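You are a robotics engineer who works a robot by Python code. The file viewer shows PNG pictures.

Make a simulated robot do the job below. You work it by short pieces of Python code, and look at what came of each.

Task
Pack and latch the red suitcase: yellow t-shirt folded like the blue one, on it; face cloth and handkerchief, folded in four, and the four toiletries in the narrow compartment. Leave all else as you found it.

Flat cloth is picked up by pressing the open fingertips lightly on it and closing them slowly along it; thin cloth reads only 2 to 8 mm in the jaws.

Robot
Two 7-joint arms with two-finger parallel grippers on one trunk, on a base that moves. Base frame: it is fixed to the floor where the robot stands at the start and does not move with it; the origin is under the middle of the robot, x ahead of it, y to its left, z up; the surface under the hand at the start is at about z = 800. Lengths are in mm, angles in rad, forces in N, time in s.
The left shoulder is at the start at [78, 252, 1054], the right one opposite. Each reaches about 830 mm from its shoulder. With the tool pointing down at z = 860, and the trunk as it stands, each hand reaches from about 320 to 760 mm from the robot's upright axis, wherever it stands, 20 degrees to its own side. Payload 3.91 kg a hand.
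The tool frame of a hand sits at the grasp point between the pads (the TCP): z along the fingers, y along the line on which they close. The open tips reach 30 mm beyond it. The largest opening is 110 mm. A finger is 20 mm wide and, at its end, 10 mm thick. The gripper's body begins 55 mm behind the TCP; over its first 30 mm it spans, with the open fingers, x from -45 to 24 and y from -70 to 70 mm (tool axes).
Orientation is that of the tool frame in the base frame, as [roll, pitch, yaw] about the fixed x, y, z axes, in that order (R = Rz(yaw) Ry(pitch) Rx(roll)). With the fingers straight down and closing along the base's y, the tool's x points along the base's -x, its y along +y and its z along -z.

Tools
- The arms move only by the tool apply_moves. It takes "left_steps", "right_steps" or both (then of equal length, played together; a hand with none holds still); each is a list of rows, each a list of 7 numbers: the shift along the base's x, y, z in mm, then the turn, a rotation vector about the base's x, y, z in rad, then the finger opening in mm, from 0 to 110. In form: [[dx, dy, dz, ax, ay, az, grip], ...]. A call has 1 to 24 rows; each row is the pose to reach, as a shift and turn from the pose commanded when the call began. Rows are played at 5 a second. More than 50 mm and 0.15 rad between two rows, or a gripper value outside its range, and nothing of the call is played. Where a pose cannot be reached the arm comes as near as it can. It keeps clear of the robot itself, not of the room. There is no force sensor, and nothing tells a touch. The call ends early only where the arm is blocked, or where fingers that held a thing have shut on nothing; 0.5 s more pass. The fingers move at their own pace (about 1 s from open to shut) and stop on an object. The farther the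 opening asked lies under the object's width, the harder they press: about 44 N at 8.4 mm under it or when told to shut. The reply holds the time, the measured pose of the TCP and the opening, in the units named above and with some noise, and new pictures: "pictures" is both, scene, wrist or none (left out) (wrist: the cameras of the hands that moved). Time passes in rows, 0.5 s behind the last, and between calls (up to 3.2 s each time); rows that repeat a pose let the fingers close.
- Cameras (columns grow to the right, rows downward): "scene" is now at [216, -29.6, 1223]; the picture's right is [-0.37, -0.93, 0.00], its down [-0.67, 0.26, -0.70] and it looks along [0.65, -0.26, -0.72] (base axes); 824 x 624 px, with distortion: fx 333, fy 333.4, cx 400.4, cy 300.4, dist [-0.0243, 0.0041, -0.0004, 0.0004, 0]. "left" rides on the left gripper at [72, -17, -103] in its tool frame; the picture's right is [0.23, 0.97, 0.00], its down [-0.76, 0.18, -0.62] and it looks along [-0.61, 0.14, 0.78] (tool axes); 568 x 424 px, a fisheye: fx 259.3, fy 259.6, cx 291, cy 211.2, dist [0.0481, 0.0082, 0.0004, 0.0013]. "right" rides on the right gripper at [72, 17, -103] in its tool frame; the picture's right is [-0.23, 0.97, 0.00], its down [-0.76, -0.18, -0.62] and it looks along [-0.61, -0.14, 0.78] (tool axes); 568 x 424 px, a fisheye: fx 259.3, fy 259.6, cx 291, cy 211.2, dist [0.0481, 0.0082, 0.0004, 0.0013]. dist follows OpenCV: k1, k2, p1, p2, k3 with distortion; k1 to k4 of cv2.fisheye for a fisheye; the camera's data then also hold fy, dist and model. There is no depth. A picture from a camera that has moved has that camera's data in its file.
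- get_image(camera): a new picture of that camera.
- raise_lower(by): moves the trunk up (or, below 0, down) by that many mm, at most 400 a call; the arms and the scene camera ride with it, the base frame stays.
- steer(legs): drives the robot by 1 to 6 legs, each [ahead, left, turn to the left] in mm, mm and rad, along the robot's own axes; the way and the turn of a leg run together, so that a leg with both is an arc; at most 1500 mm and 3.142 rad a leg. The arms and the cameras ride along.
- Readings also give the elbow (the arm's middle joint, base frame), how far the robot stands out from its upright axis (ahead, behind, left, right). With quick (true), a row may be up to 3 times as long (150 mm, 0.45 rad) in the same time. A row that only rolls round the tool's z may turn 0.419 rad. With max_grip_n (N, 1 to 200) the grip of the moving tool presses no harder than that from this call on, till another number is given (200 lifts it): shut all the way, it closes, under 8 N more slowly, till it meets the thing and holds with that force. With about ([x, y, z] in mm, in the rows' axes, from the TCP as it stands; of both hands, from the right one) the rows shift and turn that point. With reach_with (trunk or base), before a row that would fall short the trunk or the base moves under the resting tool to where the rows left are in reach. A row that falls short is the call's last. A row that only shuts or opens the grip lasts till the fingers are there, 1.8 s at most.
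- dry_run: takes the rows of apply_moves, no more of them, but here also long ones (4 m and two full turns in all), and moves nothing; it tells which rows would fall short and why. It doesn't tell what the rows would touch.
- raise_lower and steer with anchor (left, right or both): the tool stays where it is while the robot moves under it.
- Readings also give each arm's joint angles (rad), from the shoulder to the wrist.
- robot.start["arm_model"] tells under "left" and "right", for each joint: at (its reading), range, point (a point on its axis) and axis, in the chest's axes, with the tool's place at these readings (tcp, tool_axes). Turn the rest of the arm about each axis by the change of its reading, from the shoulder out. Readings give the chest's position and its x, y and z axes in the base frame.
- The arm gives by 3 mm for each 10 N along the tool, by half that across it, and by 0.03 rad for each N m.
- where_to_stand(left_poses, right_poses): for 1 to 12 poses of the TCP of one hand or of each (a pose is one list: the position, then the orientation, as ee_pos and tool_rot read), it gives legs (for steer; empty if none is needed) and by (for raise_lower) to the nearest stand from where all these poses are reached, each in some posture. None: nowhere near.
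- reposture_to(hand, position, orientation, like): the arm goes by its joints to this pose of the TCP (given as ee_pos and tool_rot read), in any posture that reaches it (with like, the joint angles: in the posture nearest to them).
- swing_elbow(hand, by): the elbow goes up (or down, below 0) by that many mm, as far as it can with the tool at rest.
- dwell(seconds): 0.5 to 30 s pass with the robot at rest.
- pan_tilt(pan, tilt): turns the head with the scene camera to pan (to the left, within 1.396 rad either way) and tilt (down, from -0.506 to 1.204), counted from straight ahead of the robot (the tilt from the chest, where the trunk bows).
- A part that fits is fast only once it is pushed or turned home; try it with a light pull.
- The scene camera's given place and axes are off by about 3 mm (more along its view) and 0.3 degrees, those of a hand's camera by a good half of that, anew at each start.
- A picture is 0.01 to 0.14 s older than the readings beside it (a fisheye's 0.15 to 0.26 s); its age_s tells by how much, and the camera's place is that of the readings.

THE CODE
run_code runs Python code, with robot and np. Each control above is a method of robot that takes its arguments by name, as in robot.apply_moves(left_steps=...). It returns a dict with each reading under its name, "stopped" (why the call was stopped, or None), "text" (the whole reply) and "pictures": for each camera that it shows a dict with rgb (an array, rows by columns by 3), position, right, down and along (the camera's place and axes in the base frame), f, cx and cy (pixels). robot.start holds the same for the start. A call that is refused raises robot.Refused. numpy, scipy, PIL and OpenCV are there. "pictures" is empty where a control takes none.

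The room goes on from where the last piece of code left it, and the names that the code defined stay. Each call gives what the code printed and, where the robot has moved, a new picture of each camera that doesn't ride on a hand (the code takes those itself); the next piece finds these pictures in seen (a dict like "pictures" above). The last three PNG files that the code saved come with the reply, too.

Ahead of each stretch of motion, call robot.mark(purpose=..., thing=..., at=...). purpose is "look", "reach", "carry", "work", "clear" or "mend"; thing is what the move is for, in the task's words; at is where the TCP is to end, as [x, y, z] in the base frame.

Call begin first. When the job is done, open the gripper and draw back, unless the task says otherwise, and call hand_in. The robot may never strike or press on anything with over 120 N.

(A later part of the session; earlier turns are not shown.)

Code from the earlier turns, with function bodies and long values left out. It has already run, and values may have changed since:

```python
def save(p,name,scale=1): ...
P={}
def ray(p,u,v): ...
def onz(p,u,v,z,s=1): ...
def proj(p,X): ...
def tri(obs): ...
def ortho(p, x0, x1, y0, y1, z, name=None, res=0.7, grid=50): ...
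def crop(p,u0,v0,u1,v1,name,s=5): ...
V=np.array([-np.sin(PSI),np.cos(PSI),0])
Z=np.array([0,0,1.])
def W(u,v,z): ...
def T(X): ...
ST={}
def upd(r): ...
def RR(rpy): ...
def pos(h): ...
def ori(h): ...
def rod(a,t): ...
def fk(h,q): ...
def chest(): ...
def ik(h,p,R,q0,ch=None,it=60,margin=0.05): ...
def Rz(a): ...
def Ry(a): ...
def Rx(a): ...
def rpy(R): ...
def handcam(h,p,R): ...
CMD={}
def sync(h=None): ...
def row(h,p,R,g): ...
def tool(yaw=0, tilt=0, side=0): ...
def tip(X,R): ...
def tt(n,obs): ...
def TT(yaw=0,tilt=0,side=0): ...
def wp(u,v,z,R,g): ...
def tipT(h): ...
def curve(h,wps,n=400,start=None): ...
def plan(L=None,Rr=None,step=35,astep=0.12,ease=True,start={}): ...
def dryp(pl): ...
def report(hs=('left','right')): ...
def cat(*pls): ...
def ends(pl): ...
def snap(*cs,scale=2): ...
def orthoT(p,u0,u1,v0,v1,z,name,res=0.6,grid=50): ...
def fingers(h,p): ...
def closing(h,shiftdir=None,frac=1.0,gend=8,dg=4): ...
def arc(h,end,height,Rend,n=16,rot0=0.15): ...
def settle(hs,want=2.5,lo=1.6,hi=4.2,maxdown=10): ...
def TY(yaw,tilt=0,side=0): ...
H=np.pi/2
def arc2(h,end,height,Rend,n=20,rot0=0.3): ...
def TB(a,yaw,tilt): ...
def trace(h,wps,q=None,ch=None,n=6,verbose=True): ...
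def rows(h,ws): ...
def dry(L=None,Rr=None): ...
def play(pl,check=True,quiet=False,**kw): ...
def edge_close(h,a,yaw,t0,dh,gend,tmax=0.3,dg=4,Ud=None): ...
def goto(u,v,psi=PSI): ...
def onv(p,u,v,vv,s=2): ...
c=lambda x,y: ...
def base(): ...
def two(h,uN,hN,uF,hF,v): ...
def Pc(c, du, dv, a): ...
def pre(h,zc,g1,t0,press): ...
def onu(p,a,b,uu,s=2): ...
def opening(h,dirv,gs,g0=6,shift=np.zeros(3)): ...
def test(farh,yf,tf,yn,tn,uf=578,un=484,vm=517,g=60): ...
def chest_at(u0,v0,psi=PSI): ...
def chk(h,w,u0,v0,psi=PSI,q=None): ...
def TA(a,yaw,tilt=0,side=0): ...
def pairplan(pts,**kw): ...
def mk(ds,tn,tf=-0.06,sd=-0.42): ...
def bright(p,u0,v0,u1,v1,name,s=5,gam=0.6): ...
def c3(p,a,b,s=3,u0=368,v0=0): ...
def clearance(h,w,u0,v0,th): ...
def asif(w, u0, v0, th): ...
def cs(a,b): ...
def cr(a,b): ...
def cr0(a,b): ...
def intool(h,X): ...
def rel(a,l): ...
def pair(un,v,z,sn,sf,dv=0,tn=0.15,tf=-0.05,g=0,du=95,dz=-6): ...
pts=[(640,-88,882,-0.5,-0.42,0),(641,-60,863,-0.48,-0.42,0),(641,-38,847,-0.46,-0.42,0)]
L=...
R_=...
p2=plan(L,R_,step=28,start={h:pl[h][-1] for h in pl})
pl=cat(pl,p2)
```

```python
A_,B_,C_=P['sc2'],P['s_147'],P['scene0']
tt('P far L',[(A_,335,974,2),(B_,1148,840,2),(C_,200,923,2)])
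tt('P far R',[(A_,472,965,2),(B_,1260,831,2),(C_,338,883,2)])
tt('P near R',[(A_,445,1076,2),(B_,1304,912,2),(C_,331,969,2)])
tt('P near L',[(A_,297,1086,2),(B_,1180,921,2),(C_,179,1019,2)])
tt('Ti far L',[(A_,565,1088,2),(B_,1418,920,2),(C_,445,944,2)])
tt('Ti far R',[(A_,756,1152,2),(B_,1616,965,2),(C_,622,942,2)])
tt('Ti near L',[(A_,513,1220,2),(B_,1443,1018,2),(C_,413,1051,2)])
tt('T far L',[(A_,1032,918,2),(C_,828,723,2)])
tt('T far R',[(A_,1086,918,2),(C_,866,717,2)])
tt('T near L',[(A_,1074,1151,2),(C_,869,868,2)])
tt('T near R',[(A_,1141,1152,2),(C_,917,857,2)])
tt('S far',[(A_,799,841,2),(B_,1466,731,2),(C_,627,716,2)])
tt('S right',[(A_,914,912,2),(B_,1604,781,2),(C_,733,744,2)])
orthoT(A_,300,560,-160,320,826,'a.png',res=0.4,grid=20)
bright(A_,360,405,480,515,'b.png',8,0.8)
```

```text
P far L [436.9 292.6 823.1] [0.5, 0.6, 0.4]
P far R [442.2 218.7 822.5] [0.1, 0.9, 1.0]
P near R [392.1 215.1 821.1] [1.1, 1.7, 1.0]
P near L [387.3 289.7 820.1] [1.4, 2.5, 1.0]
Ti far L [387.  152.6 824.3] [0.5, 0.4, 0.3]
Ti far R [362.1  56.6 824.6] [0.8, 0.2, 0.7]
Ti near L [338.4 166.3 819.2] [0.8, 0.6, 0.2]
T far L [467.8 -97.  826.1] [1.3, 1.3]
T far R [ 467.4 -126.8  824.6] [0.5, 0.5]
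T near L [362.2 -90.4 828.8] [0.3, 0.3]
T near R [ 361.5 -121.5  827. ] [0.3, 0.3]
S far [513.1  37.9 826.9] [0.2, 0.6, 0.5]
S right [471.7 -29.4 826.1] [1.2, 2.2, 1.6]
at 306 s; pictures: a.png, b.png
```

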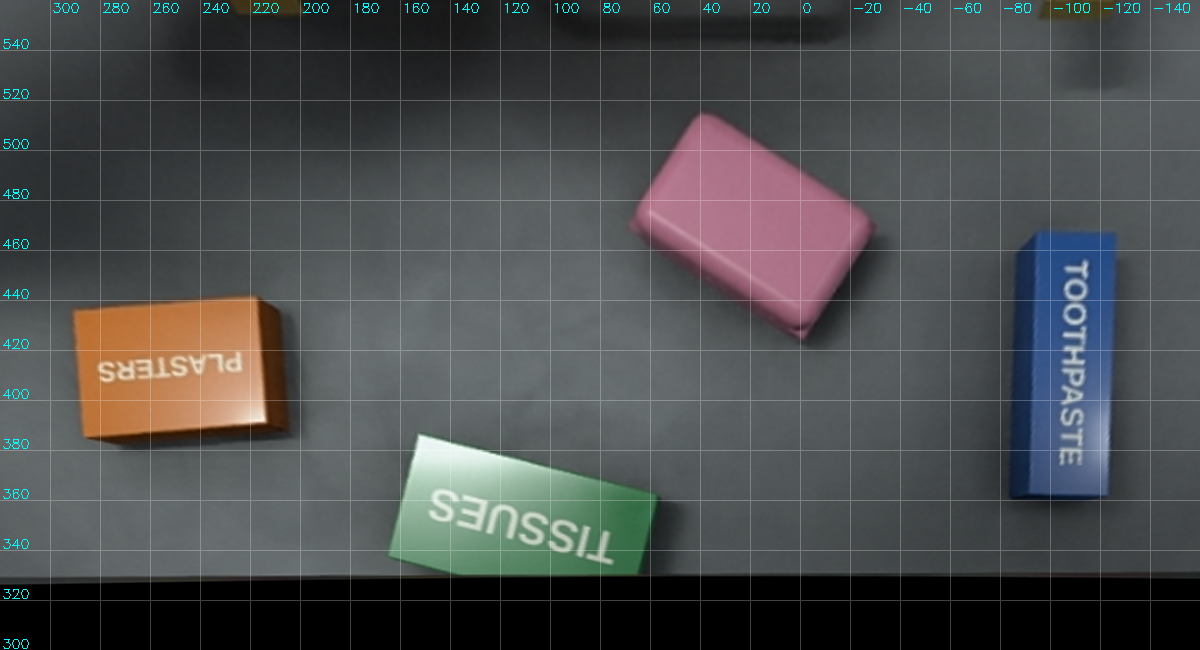

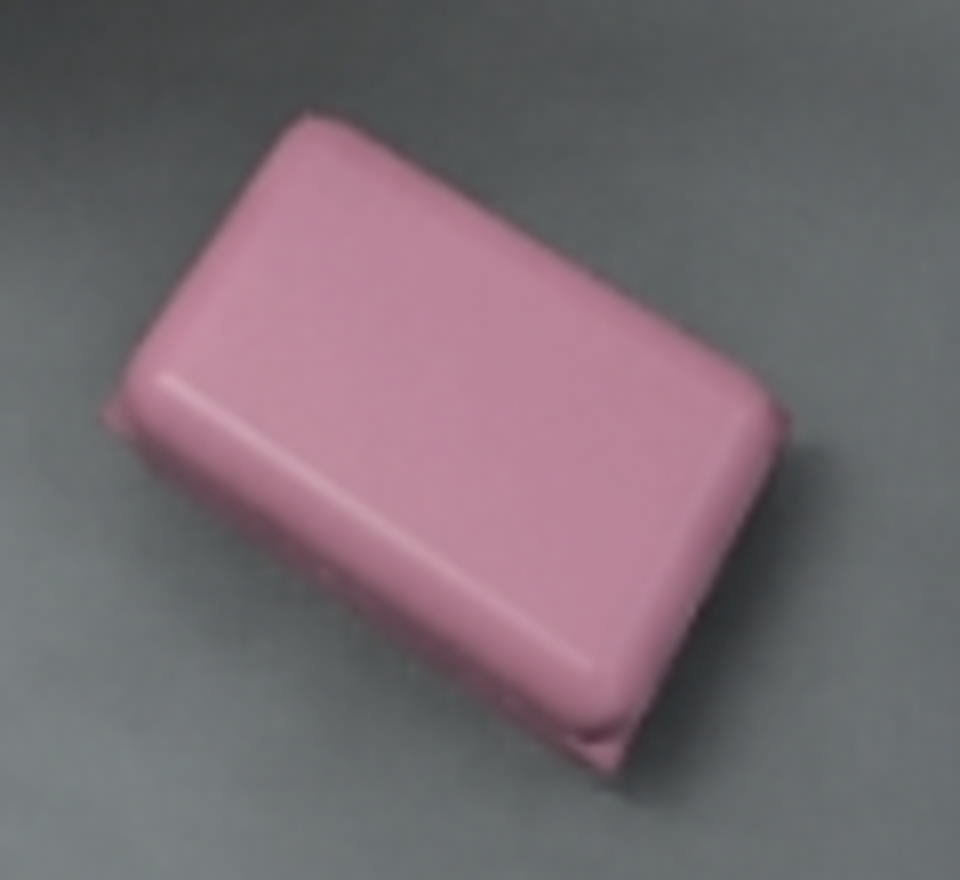

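```python
IT={'P':dict(c=(414.6,254),a=0.065,w=50,h=21),'Ti':dict(c=(350.2,111.5),a=-0.26,w=50.5,h=22),'T':dict(c=(414.7,-109),a=-0.055,w=30.5,h=26),'S':dict(c=(472,18),a=0.98,w=56,h=28)}
SL=-0.48;TL=0.33
RP=lambda a:TA(a,H,0,SL); RR_=lambda a,t=TL:TA(a,np.pi,t)
st=(58,22,0)
def tst(h,ws):
    pl=plan(**{('L' if h=='left' else 'Rr'):[asif(w,*st) for w in ws]},step=45,astep=0.14)
    return dryp(pl)[:330]
print('P',tst('left',[wp(414,262,870,RP(0.065),70),wp(414,252,812,RP(0.065),70)]))
print('Ti',tst('left',[wp(352,120,870,RP(-0.26),70),wp(350,110,812,RP(-0.26),70)]))
print('T',tst('right',[wp(405,-109,870,RR_(-0.055),50),wp(417,-109,810,RR_(-0.055),50)]))
print('S',tst('right',[wp(470,10,900,RR_(0.98),50),wp(473,20,810,RR_(0.98),50)]))
print('Tplace',tst('right',[wp(790,-130,920,RR_(0),50),wp(815,-130,820,RR_(0),50)]))
print('Splace',tst('right',[wp(790,-50,920,RR_(0),50),wp(805,-50,820,RR_(0),50)]))
for n,w in (('Pplace',wp(708,-65,838,RP(0),50)),('Pplace hi',wp(700,-40,915,RP(0),50)),('Tiplace',wp(643,-72,838,RP(0),50))): print(n,clearance('left',w,*st))
```

```text
P every row is in reach
Ti left hand would fall short: row 5, 6 (row 5: joint 4 at its end (1 is at the shoulder); short by 7.0 mm and 0.035 rad; another posture of the arm reaches the last pose; with reach_with the robot looks for a place from which the rows are in reach)
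T right hand would fall short: row 6, 7, 8 (row 6: joint 4 at its end (1 is at the shoulder); short by 18.0 mm and 0.017 rad; the last pose is in reach with the trunk moved by 50.0 mm; with reach_with the robot looks for a place from which the rows are in reach)
S every row is in reach
Tplace every row is in reach
Splace every row is in reach
Pplace ([2.04, -0.06, -1.4, 0.69, -1.41, 1.29, -0.88], np.float64(0.0), 'elbow', [461.0, 222.0, 1027.0])
Pplace hi ([2.15, 0.04, -1.37, 0.85, -1.36, 1.39, -0.78], np.float64(0.1), 'elbow', [465.0, 257.0, 1064.0])
Tiplace ([2.02, 0.12, -1.44, 1.18, -1.48, 1.22, -0.56], np.float64(0.1), 'elbow', [464.0, 280.0, 1018.0])
at 306 s; pictures: scene
```

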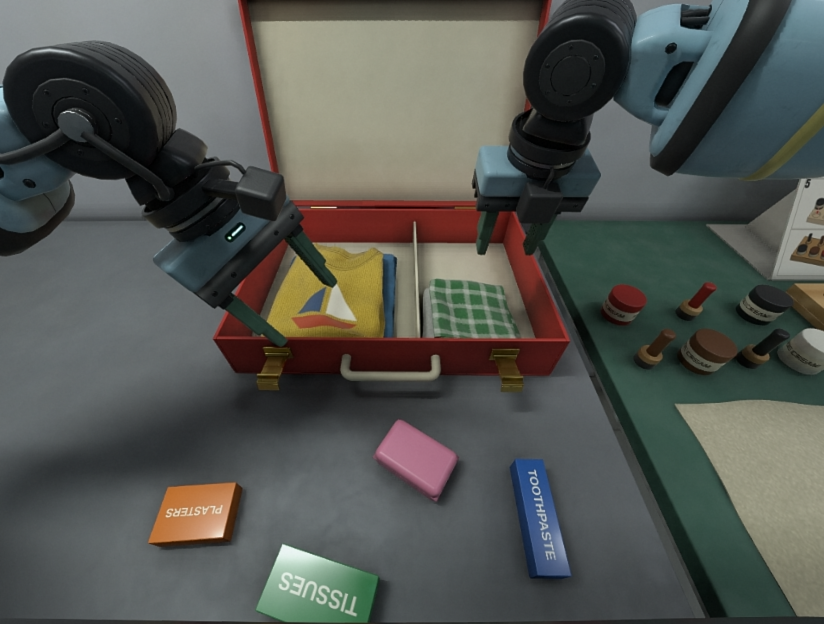

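```python
for st in ((30,10,0),(25,10,0)):
    SL=-0.42;TL=0.37
    RP=lambda a:TA(a,H,0,SL); RR_=lambda a,t=TL:TA(a,np.pi,t); RPp=TA(-H,H,0,SL)
    print(st,T(RPp[:,2]*100))
    print('P',tst('left',[wp(414,262,870,RP(0.065),70),wp(414,252,812,RP(0.065),70)]))
    print('Ti',tst('left',[wp(352,120,870,RP(-0.26),70),wp(350,110,812,RP(-0.26),70)]))
    print('T',tst('right',[wp(405,-109,870,RR_(-0.055),50),wp(417,-109,810,RR_(-0.055),50)]))
    print('S',tst('right',[wp(470,10,900,RR_(0.98),50),wp(473,20,810,RR_(0.98),50)]))
    print('Tplace',tst('right',[wp(770,-110,925,RR_(0),50),wp(812,-115,820,RR_(0,0.4),50)]))
    print('Splace',tst('right',[wp(760,-50,925,RR_(0),50),wp(800,-45,820,RR_(0,0.4),50)]))
    for n,w in (('Pplace',wp(680,-110,838,TA(0,0,0.42),50)),('Pplace hi',wp(660,-90,915,TA(0,0,0.42),50)),('Tiplace',wp(680,-42,838,TA(0,0,0.42),50))): print(n,clearance('left',w,*st))
```

```text
(30, 10, 0) [-40.8   0.  -91.3]
P every row is in reach
Ti every row is in reach
T every row is in reach
S every row is in reach
Tplace every row is in reach
Splace every row is in reach
Pplace ([2.19, -0.26, -1.74, 0.82, -1.79, 1.28, -2.0], np.float64(0.0), 'elbow', [417.0, 144.0, 1065.0])
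Pplace hi ([2.33, -0.15, -1.67, 1.03, -1.74, 1.4, -1.94], np.float64(0.1), 'elbow', [423.0, 182.0, 1112.0])
Tiplace ([2.22, -0.02, -1.75, 1.13, -1.82, 1.28, -1.92], np.float64(0.0), 'elbow', [435.0, 222.0, 1075.0])
(25, 10, 0) [-40.8   0.  -91.3]
P every row is in reach
Ti every row is in reach
T every row is in reach
S every row is in reach
Tplace every row is in reach
Splace right hand would fall short: row 7, 8 (row 7: the arm is stretched; short by 11.0 mm and 0.0 rad; the last pose is in reach with the trunk moved by -50.0 mm; with reach_with the robot looks for a place from which the rows are in reach)
Pplace ([2.19, -0.28, -1.74, 0.78, -1.79, 1.28, -2.02], np.float64(0.1), 'elbow', [410.0, 140.0, 1063.0])
Pplace hi ([2.33, -0.16, -1.67, 1.0, -1.74, 1.4, -1.96], np.float64(0.2), 'elbow', [418.0, 179.0, 1111.0])
Tiplace ([2.22, -0.03, -1.75, 1.1, -1.82, 1.27, -1.94], np.float64(0.1), 'elbow', [430.0, 220.0, 1074.0])
at 306 s; pictures: scene
```

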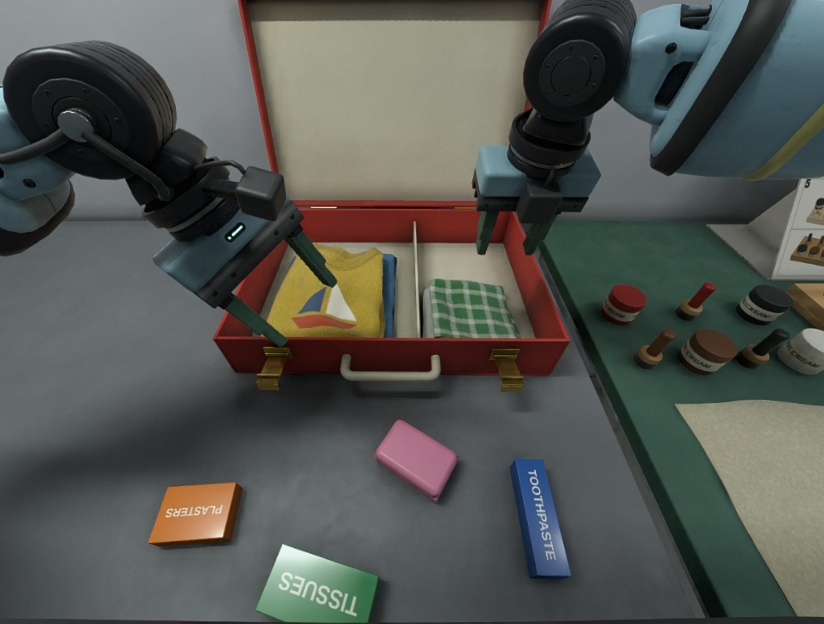

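```python
robot.mark(purpose='reach',thing='toiletries (toothpaste and plasters)',at=W(400,-109,880).tolist())
r=goto(31,10)
SL=-0.42;TL=0.38
RP=lambda a:TA(a,H,0,SL); RR_=lambda a,t=TL:TA(a,np.pi,t)
def back(w,d): return (w[0]-d*w[1][:,2],w[1],w[2])
gP=wp(411,252,803.3+8,RP(0.065),72);gT=wp(415,-108,797.3+13,RR_(-0.055),52)
pl=plan([back(gP,50)],[wp(470,-115,930,RR_(-0.03,0.33),52),back(gT,50)],step=32)
print(len(pl['left']))
if play(pl): snap('left','right')
```

```text
stopped None base [28.2  8.1  0. ] -0.099 out [640.0, 310.0, 530.0, 470.0] t 307.6
left tip [486.  110.  960.3] err [0. 0. 0.] [0. 0. 0.] gap 71.0 q [2.31, 0.79, -1.44, 2.02, -1.27, 1.35, -1.0]
right tip [ 595.  -130.1  955.1] err [0. 0. 0.] [0. 0. 0.] gap 50.4 q [2.49, 0.54, -1.7, 1.66, 1.7, -1.51, -2.03]
9
left tip [409.5 273.  856.7] err [-0.1  0.6 -0.2] [ 0.001  0.001 -0.002] gap 71.0 q [2.11, 1.41, -1.52, 2.3, -1.31, 1.25, -0.65]
right tip [ 398.1 -105.9  856.4] err [ 1.7  1.3 -0.3] [-0.006  0.002 -0.003] gap 50.4 q [2.45, 0.53, -1.82, 2.51, 1.32, -1.48, -1.09]
pic l_170
pic r_171
at 310 s; pictures: scene, left.png, right.png
```

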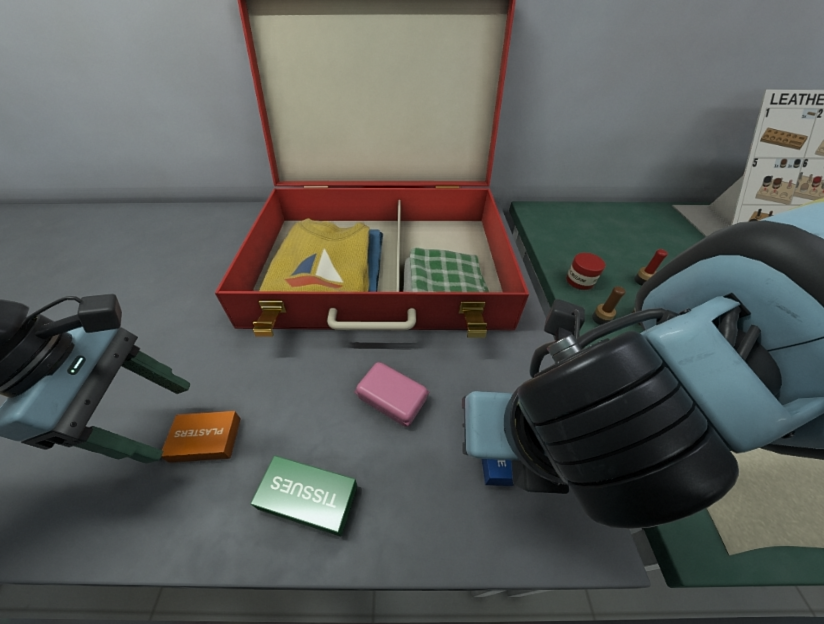

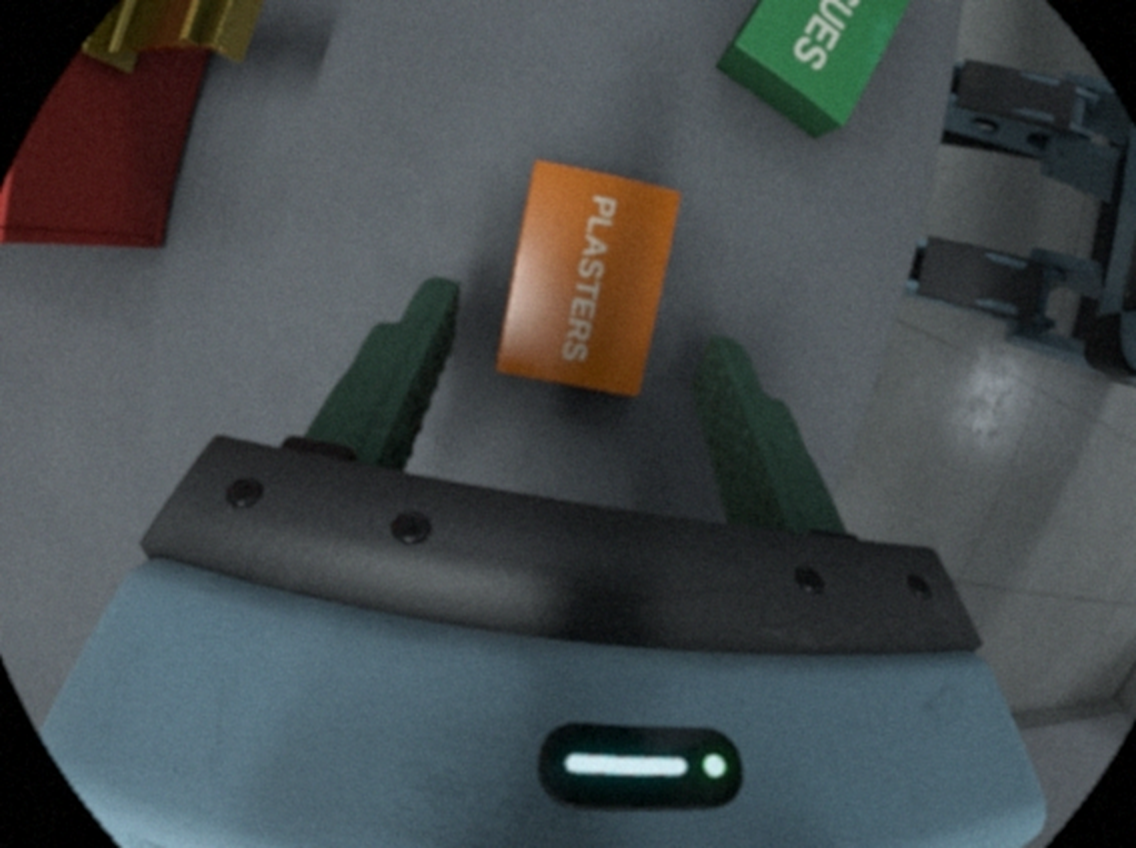

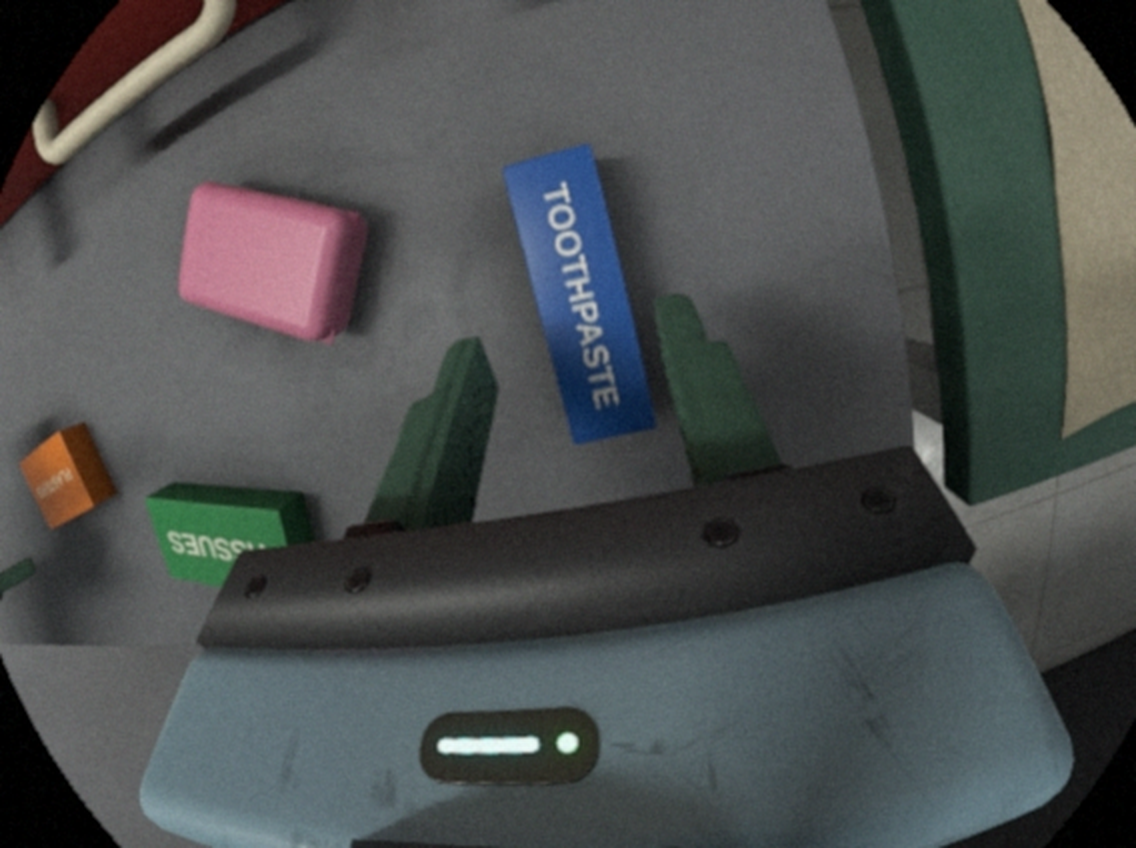

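```python
def rect(p,pts,z):
    X=np.array([T(onz(p,a,b,z,2))[:2] for a,b in pts]);d1=(X[1]-X[0]+X[2]-X[3])/2;d2=(X[3]-X[0]+X[2]-X[1])/2
    print('centre',X.mean(0).round(1),'sides',np.linalg.norm(d1).round(1),np.linalg.norm(d2).round(1),'angles',np.arctan2(d1[1],d1[0]).round(3),np.arctan2(d2[1],d2[0]).round(3));return X.mean(0)
cP=rect(P['l'],[(681,192),(537,160),(497,370),(638,397)],824.5)
cT=rect(P['r'],[(575,444),(503,168),(591,145),(656,427)],823.5)
print(T(ST['right_elbow']),T(ST['left_elbow']))
```

```text
centre [408.9 254.8] sides 52.0 75.6 angles 0.074 1.65
centre [ 408.  -105.5] sides 103.8 31.4 angles -0.029 -1.604
[ 394.9 -388.5 1138.9] [ 187.8  582.7 1052.9]
at 310 s; pictures: none, as the robot has not moved
```

```python
gP=wp(408.9,253,803.3+7.5,RP(0.075),70);gT=wp(410,-105.6,797.3+13,RR_(-0.035),50)
robot.mark(purpose='reach',thing='toiletries (toothpaste and plasters)',at=gT[0].tolist())
pl=plan([gP],[gT],step=16)
pl['left']+=[(gP[0],gP[1],36.)];pl['right']+=[(gT[0],gT[1],16.)]
pl['left']+=[(gP[0],gP[1],36.)];pl['right']+=[(gT[0],gT[1],16.)]
if play(pl,max_grip_n=18): snap('left','right')
```

```text
left tip [408.9 252.7 810.3] err [ 0.  -0.2 -0.5] [-0.001 -0.001 -0.003] gap 50.4 q [2.06, 1.35, -1.64, 2.32, -1.45, 1.12, -0.59]
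right tip [ 410.7 -105.5  810. ] err [ 0.8 -0.  -0.3] [0.002 0.003 0.002] gap 30.9 q [2.35, 0.53, -1.92, 2.47, 1.14, -1.44, -1.11]
pic l_172
pic r_173
at 313 s; pictures: scene, left.png, right.png
```

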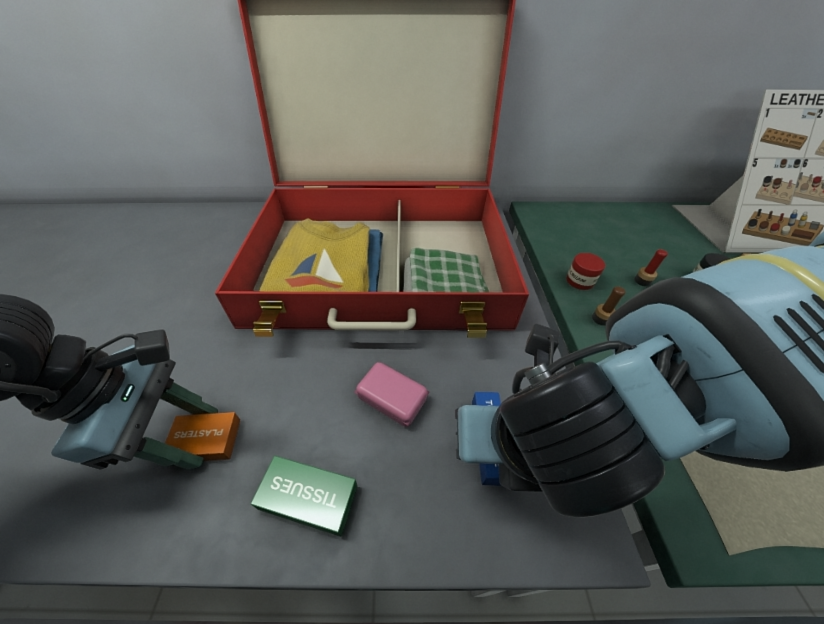

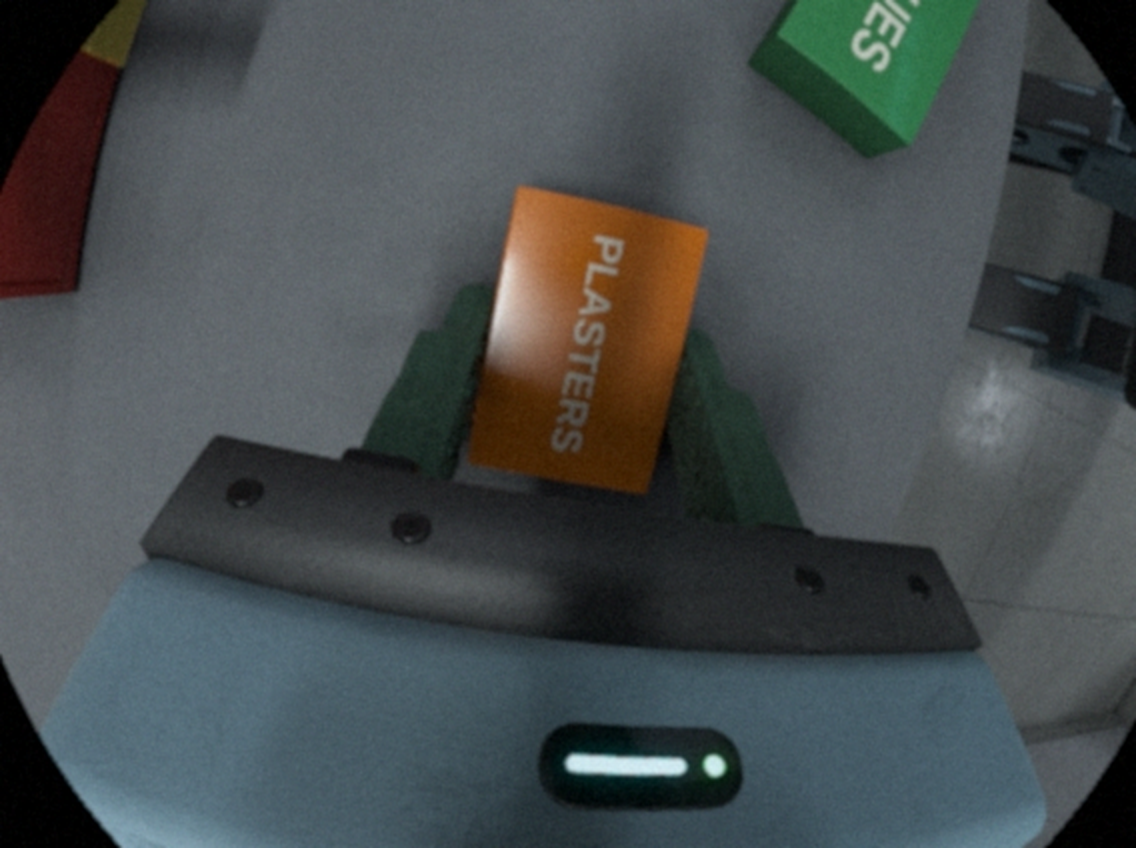

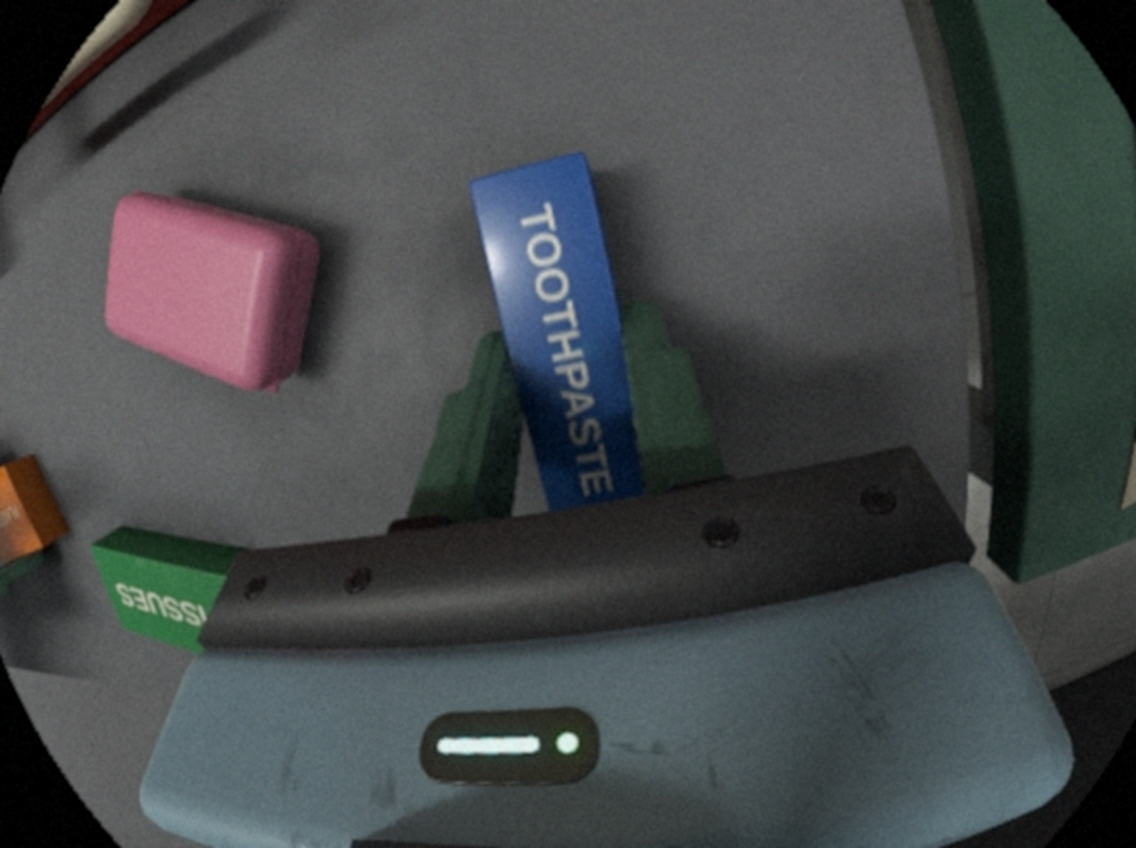

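```python
RLp=TA(H,H,0,SL)
robot.mark(purpose='carry',thing='toothpaste',at=W(801,-125,860).tolist())
L=[wp(415,255,860,RP(0.1),36),wp(460,235,920,RP(0.6),36),wp(530,200,940,RP(1.15),36),wp(570,170,942,RP(1.4),36)]
R_=[wp(425,-106,865,RR_(-0.03),16),wp(545,-114,932,RR_(0),16),wp(760,-124,925,RR_(0,0.39),16),wp(812,-125,842,RR_(0,0.39),16)]
pl=plan(L,R_,step=40);print(len(pl['left']))
if play(pl): snap('right')
```

```text
15
left tip [570.5 170.1 941.4] err [ 0.4  0.1 -0.7] [-0.002 -0.004 -0.002] gap 50.4 q [2.36, 0.76, -1.56, 2.01, -1.73, 1.45, 1.09]
right tip [ 812.5 -125.3  842.4] err [ 0.4 -0.2  0.4] [-0.004 -0.003 -0.   ] gap 30.7 q [2.16, 0.05, -1.69, 0.51, 1.5, -1.18, -2.65]
pic r_174
at 317 s; pictures: scene, right.png
```

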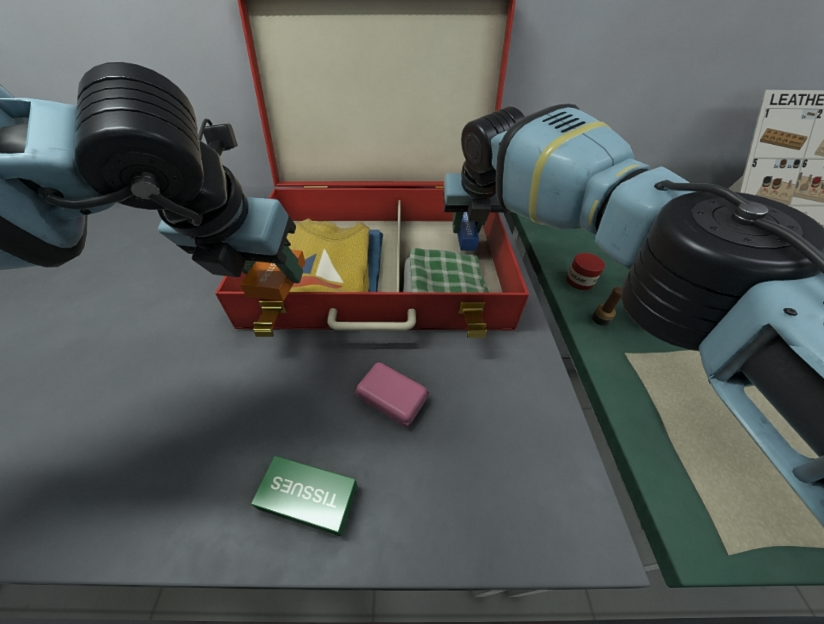

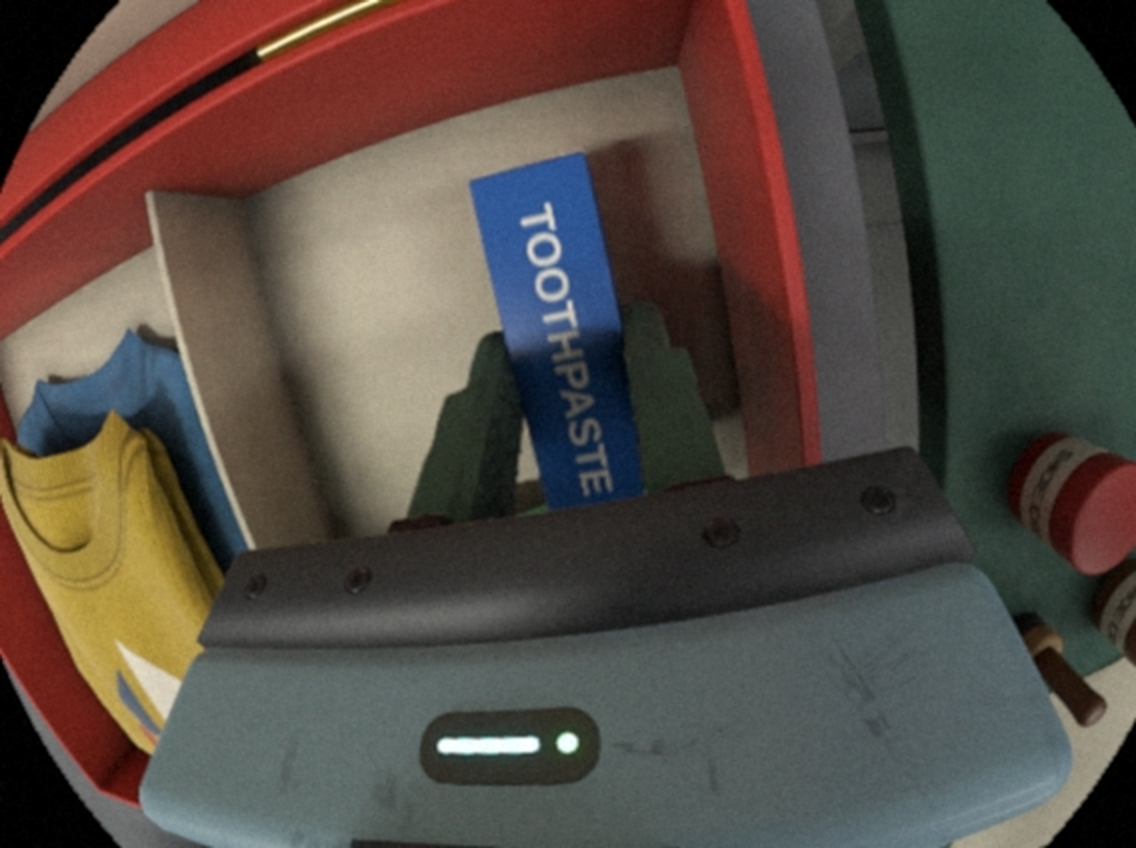

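```python
print('cloth edge',T(onz(P['r'],535,507,824,2)),'floor corner',T(onz(P['r'],678,66,807,2)),'div foot',T(onz(P['r'],243,197,807,2)),'div top',T(onz(P['r'],148,193,854,2)))
Rt=RR_(0,0.385)
play({'right':[wp(814,-126,z,Rt,16) for z in(832,824,820)]})
settle(['right'],want=1.0,lo=0.6,hi=3,maxdown=9)
snap('right')
```

```text
cloth edge [754.3 -93.3 824. ] floor corner [ 898.7 -174.8  807. ] div foot [900.9   5.4 807. ] div top [901.1  11.5 854. ]
right tip [ 814.5 -126.2  820. ] err [ 0.6 -0.1 -0. ] [-0.003  0.001 -0.001] gap 30.7 q [2.11, 0.01, -1.68, 0.41, 1.49, -1.15, -2.7]
right tip [ 814.5 -126.   817.3] err [0.6 0.1 0.3] [-0.003  0.001 -0.001] gap 30.7 q [2.11, 0.01, -1.68, 0.41, 1.49, -1.15, -2.7]
right tip [ 814.2 -126.2  816. ] err [ 0.3 -0.1  2. ] [-0.003  0.001 -0.001] gap 30.9 q [2.11, 0.0, -1.68, 0.4, 1.49, -1.15, -2.7]
pic r_175
at 319 s; pictures: scene, right.png
```

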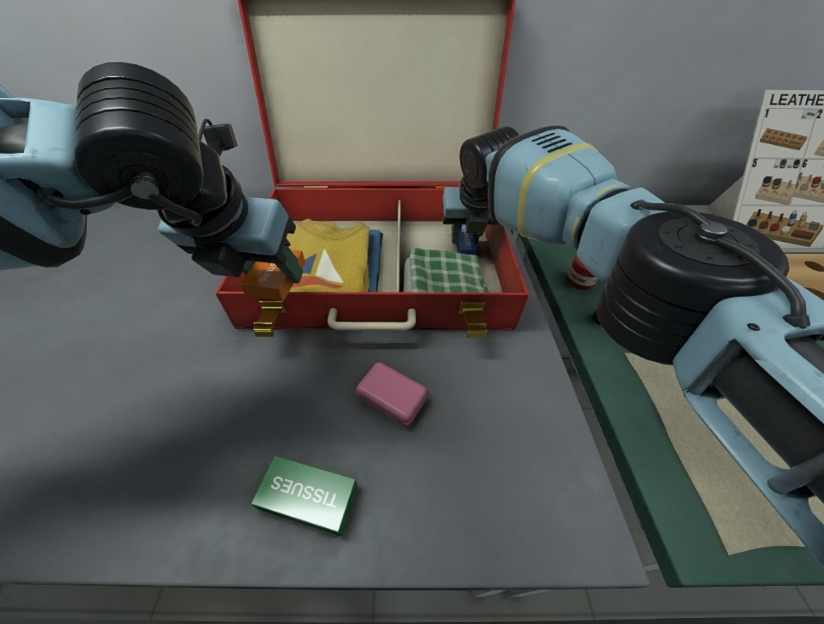

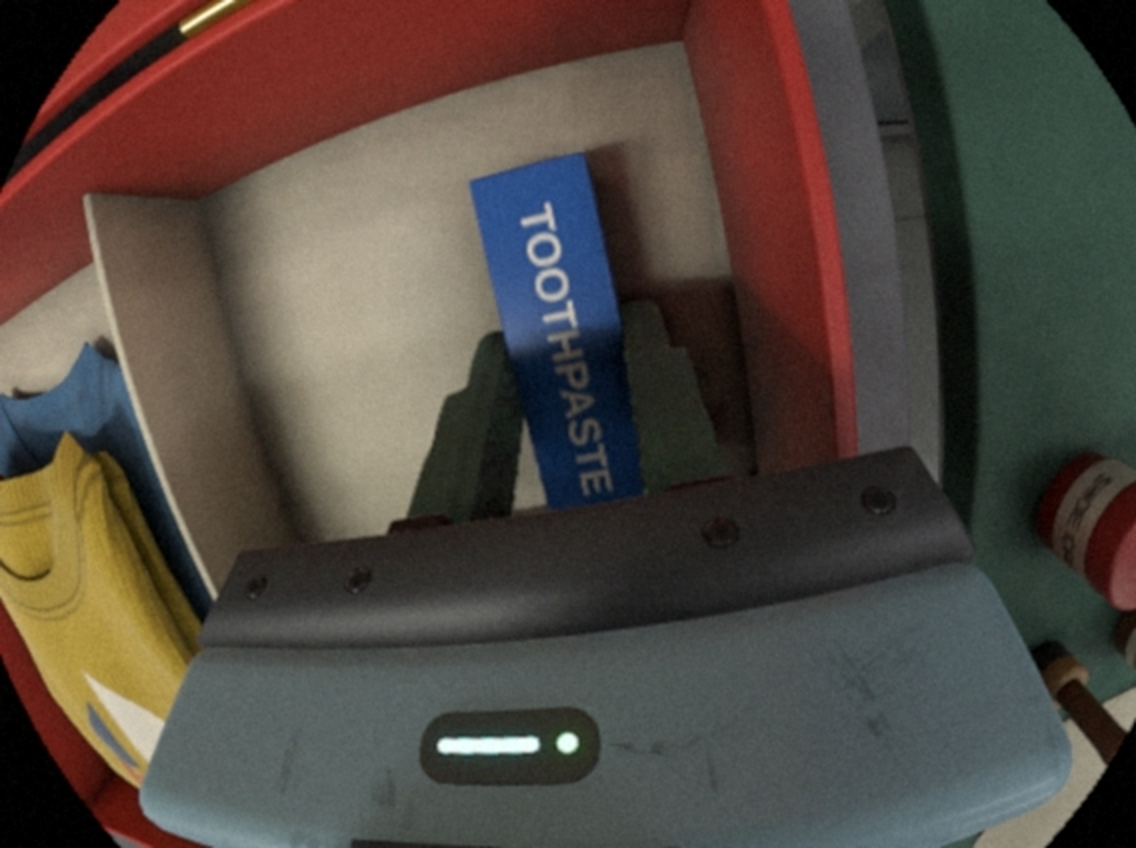

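```python
robot.mark(purpose='clear',thing='toothpaste',at=W(780,-126,915).tolist())
p,R,_=CMD['right']
w0=(p+1.5*Z,R,44.)
play({'right':[w0,back(w0,12),back(w0,36),back(w0,66)]},quiet=True)
robot.mark(purpose='carry',thing='plasters',at=W(668,-106,890).tolist())
L=[wp(580,160,942,RP(1.45),36),wp(610,90,940,RLp,36),wp(665,-70,922,RLp,36),wp(680,-106,862,RLp,36)]
R_=[wp(730,-150,935,RR_(0),50),wp(620,-215,945,RR_(0.15),62),wp(530,-235,945,RR_(0.4),76),wp(515,-225,945,RR_(0.5),76)]
pl=plan(L,R_,step=38);print(len(pl['left']))
if play(pl): snap('left')
```

```text
14
left tip [ 680.6 -106.3  861.2] err [ 0.7 -0.2 -0.8] [-0.003  0.001  0.003] gap 50.4 q [2.2, -0.24, -1.64, 0.85, -1.85, 1.35, 1.14]
right tip [ 515.7 -224.8  945.3] err [0.6 0.3 0.2] [-0.002 -0.003 -0.001] gap 75.6 q [2.54, 1.07, -1.71, 2.17, 1.62, -1.32, -2.52]
pic l_176
at 323 s; pictures: scene, left.png
```

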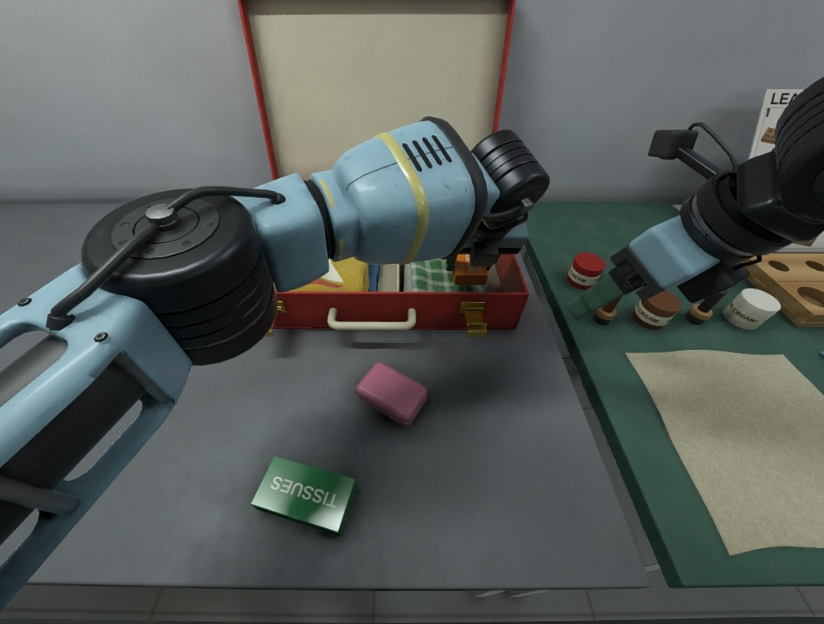

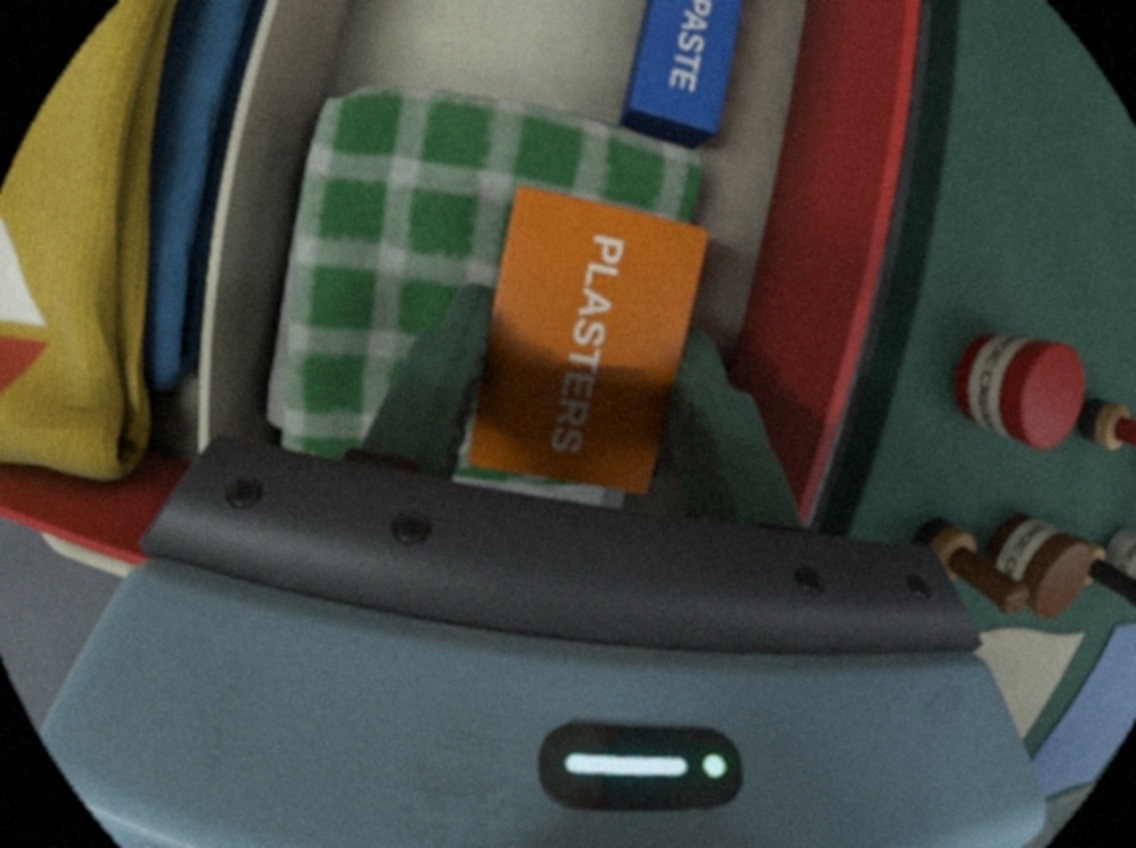

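```python
rect(P['l'],[(283,448),(335,98),(701,152),(607,490)],828)
print([T(onz(P['l'],a,b,828,2)) for a,b in[(283,448),(335,98),(701,152),(607,490)]],'div',T(onz(P['l'],205,400,860,2)))
play({'left':[wp(680,-104,z,RLp,36) for z in(850,842,837,834)]})
snap('left')
```

```text
centre [684.4 -69.2] sides 131.5 130.5 angles -0.025 -1.518
[array([615.1,  -3.6, 828. ]), array([746.9,  -4.4, 828. ]), array([ 753.4, -137.2,  828. ]), array([ 622.3, -131.5,  828. ])] div [639.1  11.9 860. ]
left tip [ 680.3 -104.2  834.9] err [ 0.4 -0.1  0.9] [-0.003  0.001  0.003] gap 50.4 q [2.15, -0.23, -1.67, 0.86, -1.88, 1.32, 1.15]
pic l_177
at 325 s; pictures: scene, left.png
```

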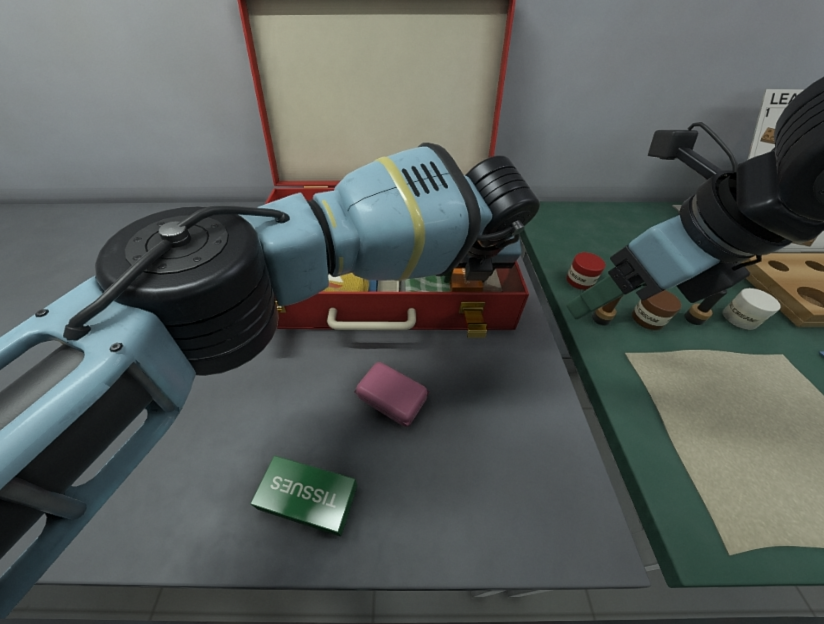

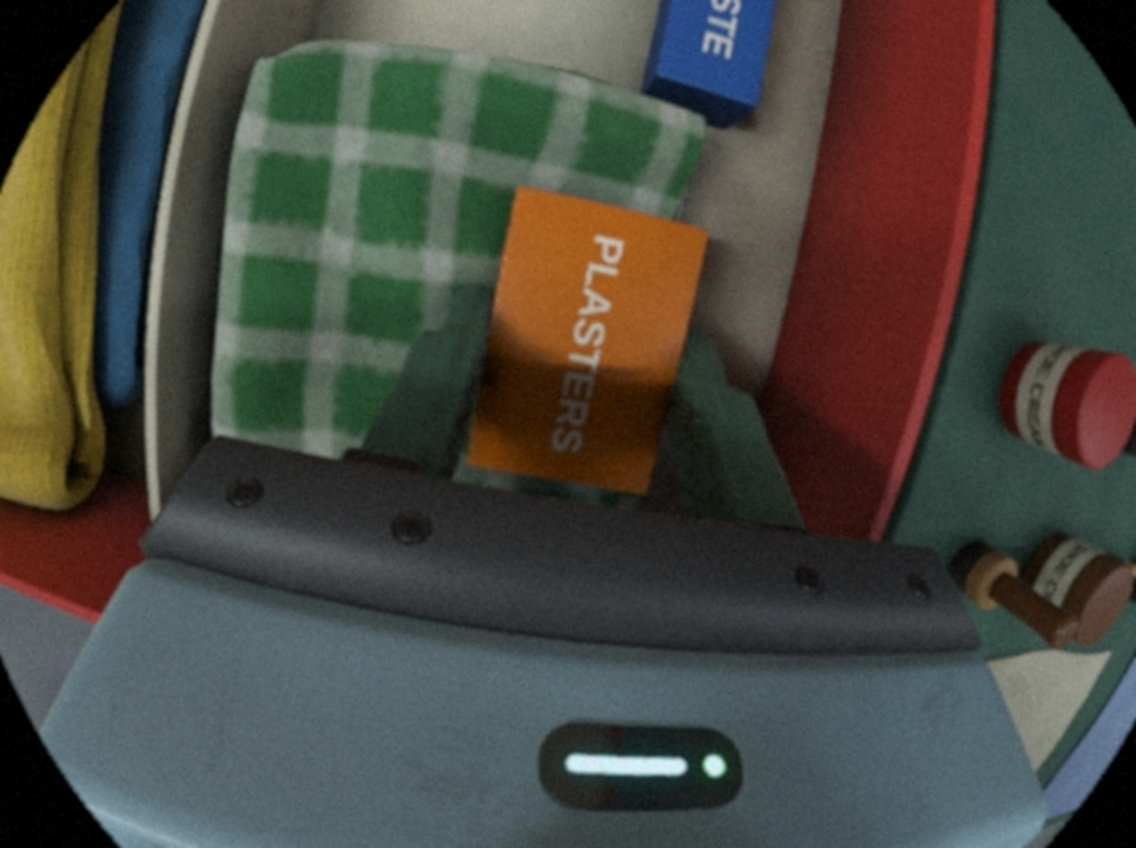

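```python
robot.mark(purpose='clear',thing='plasters',at=W(645,-104,920).tolist())
p,R,_=CMD['left']
w0=(p+2*Z,R,62.)
play({'left':[w0,back(w0,10),back(w0,32),back(w0,62)]})
snap('left')
```

```text
left tip [ 654.8 -103.2  892.6] err [ 0.   0.8 -0. ] [-0.003 -0.001  0.003] gap 62.4 q [2.26, -0.17, -1.64, 1.03, -1.82, 1.41, 1.24]
pic l_178
at 327 s; pictures: scene, left.png
```

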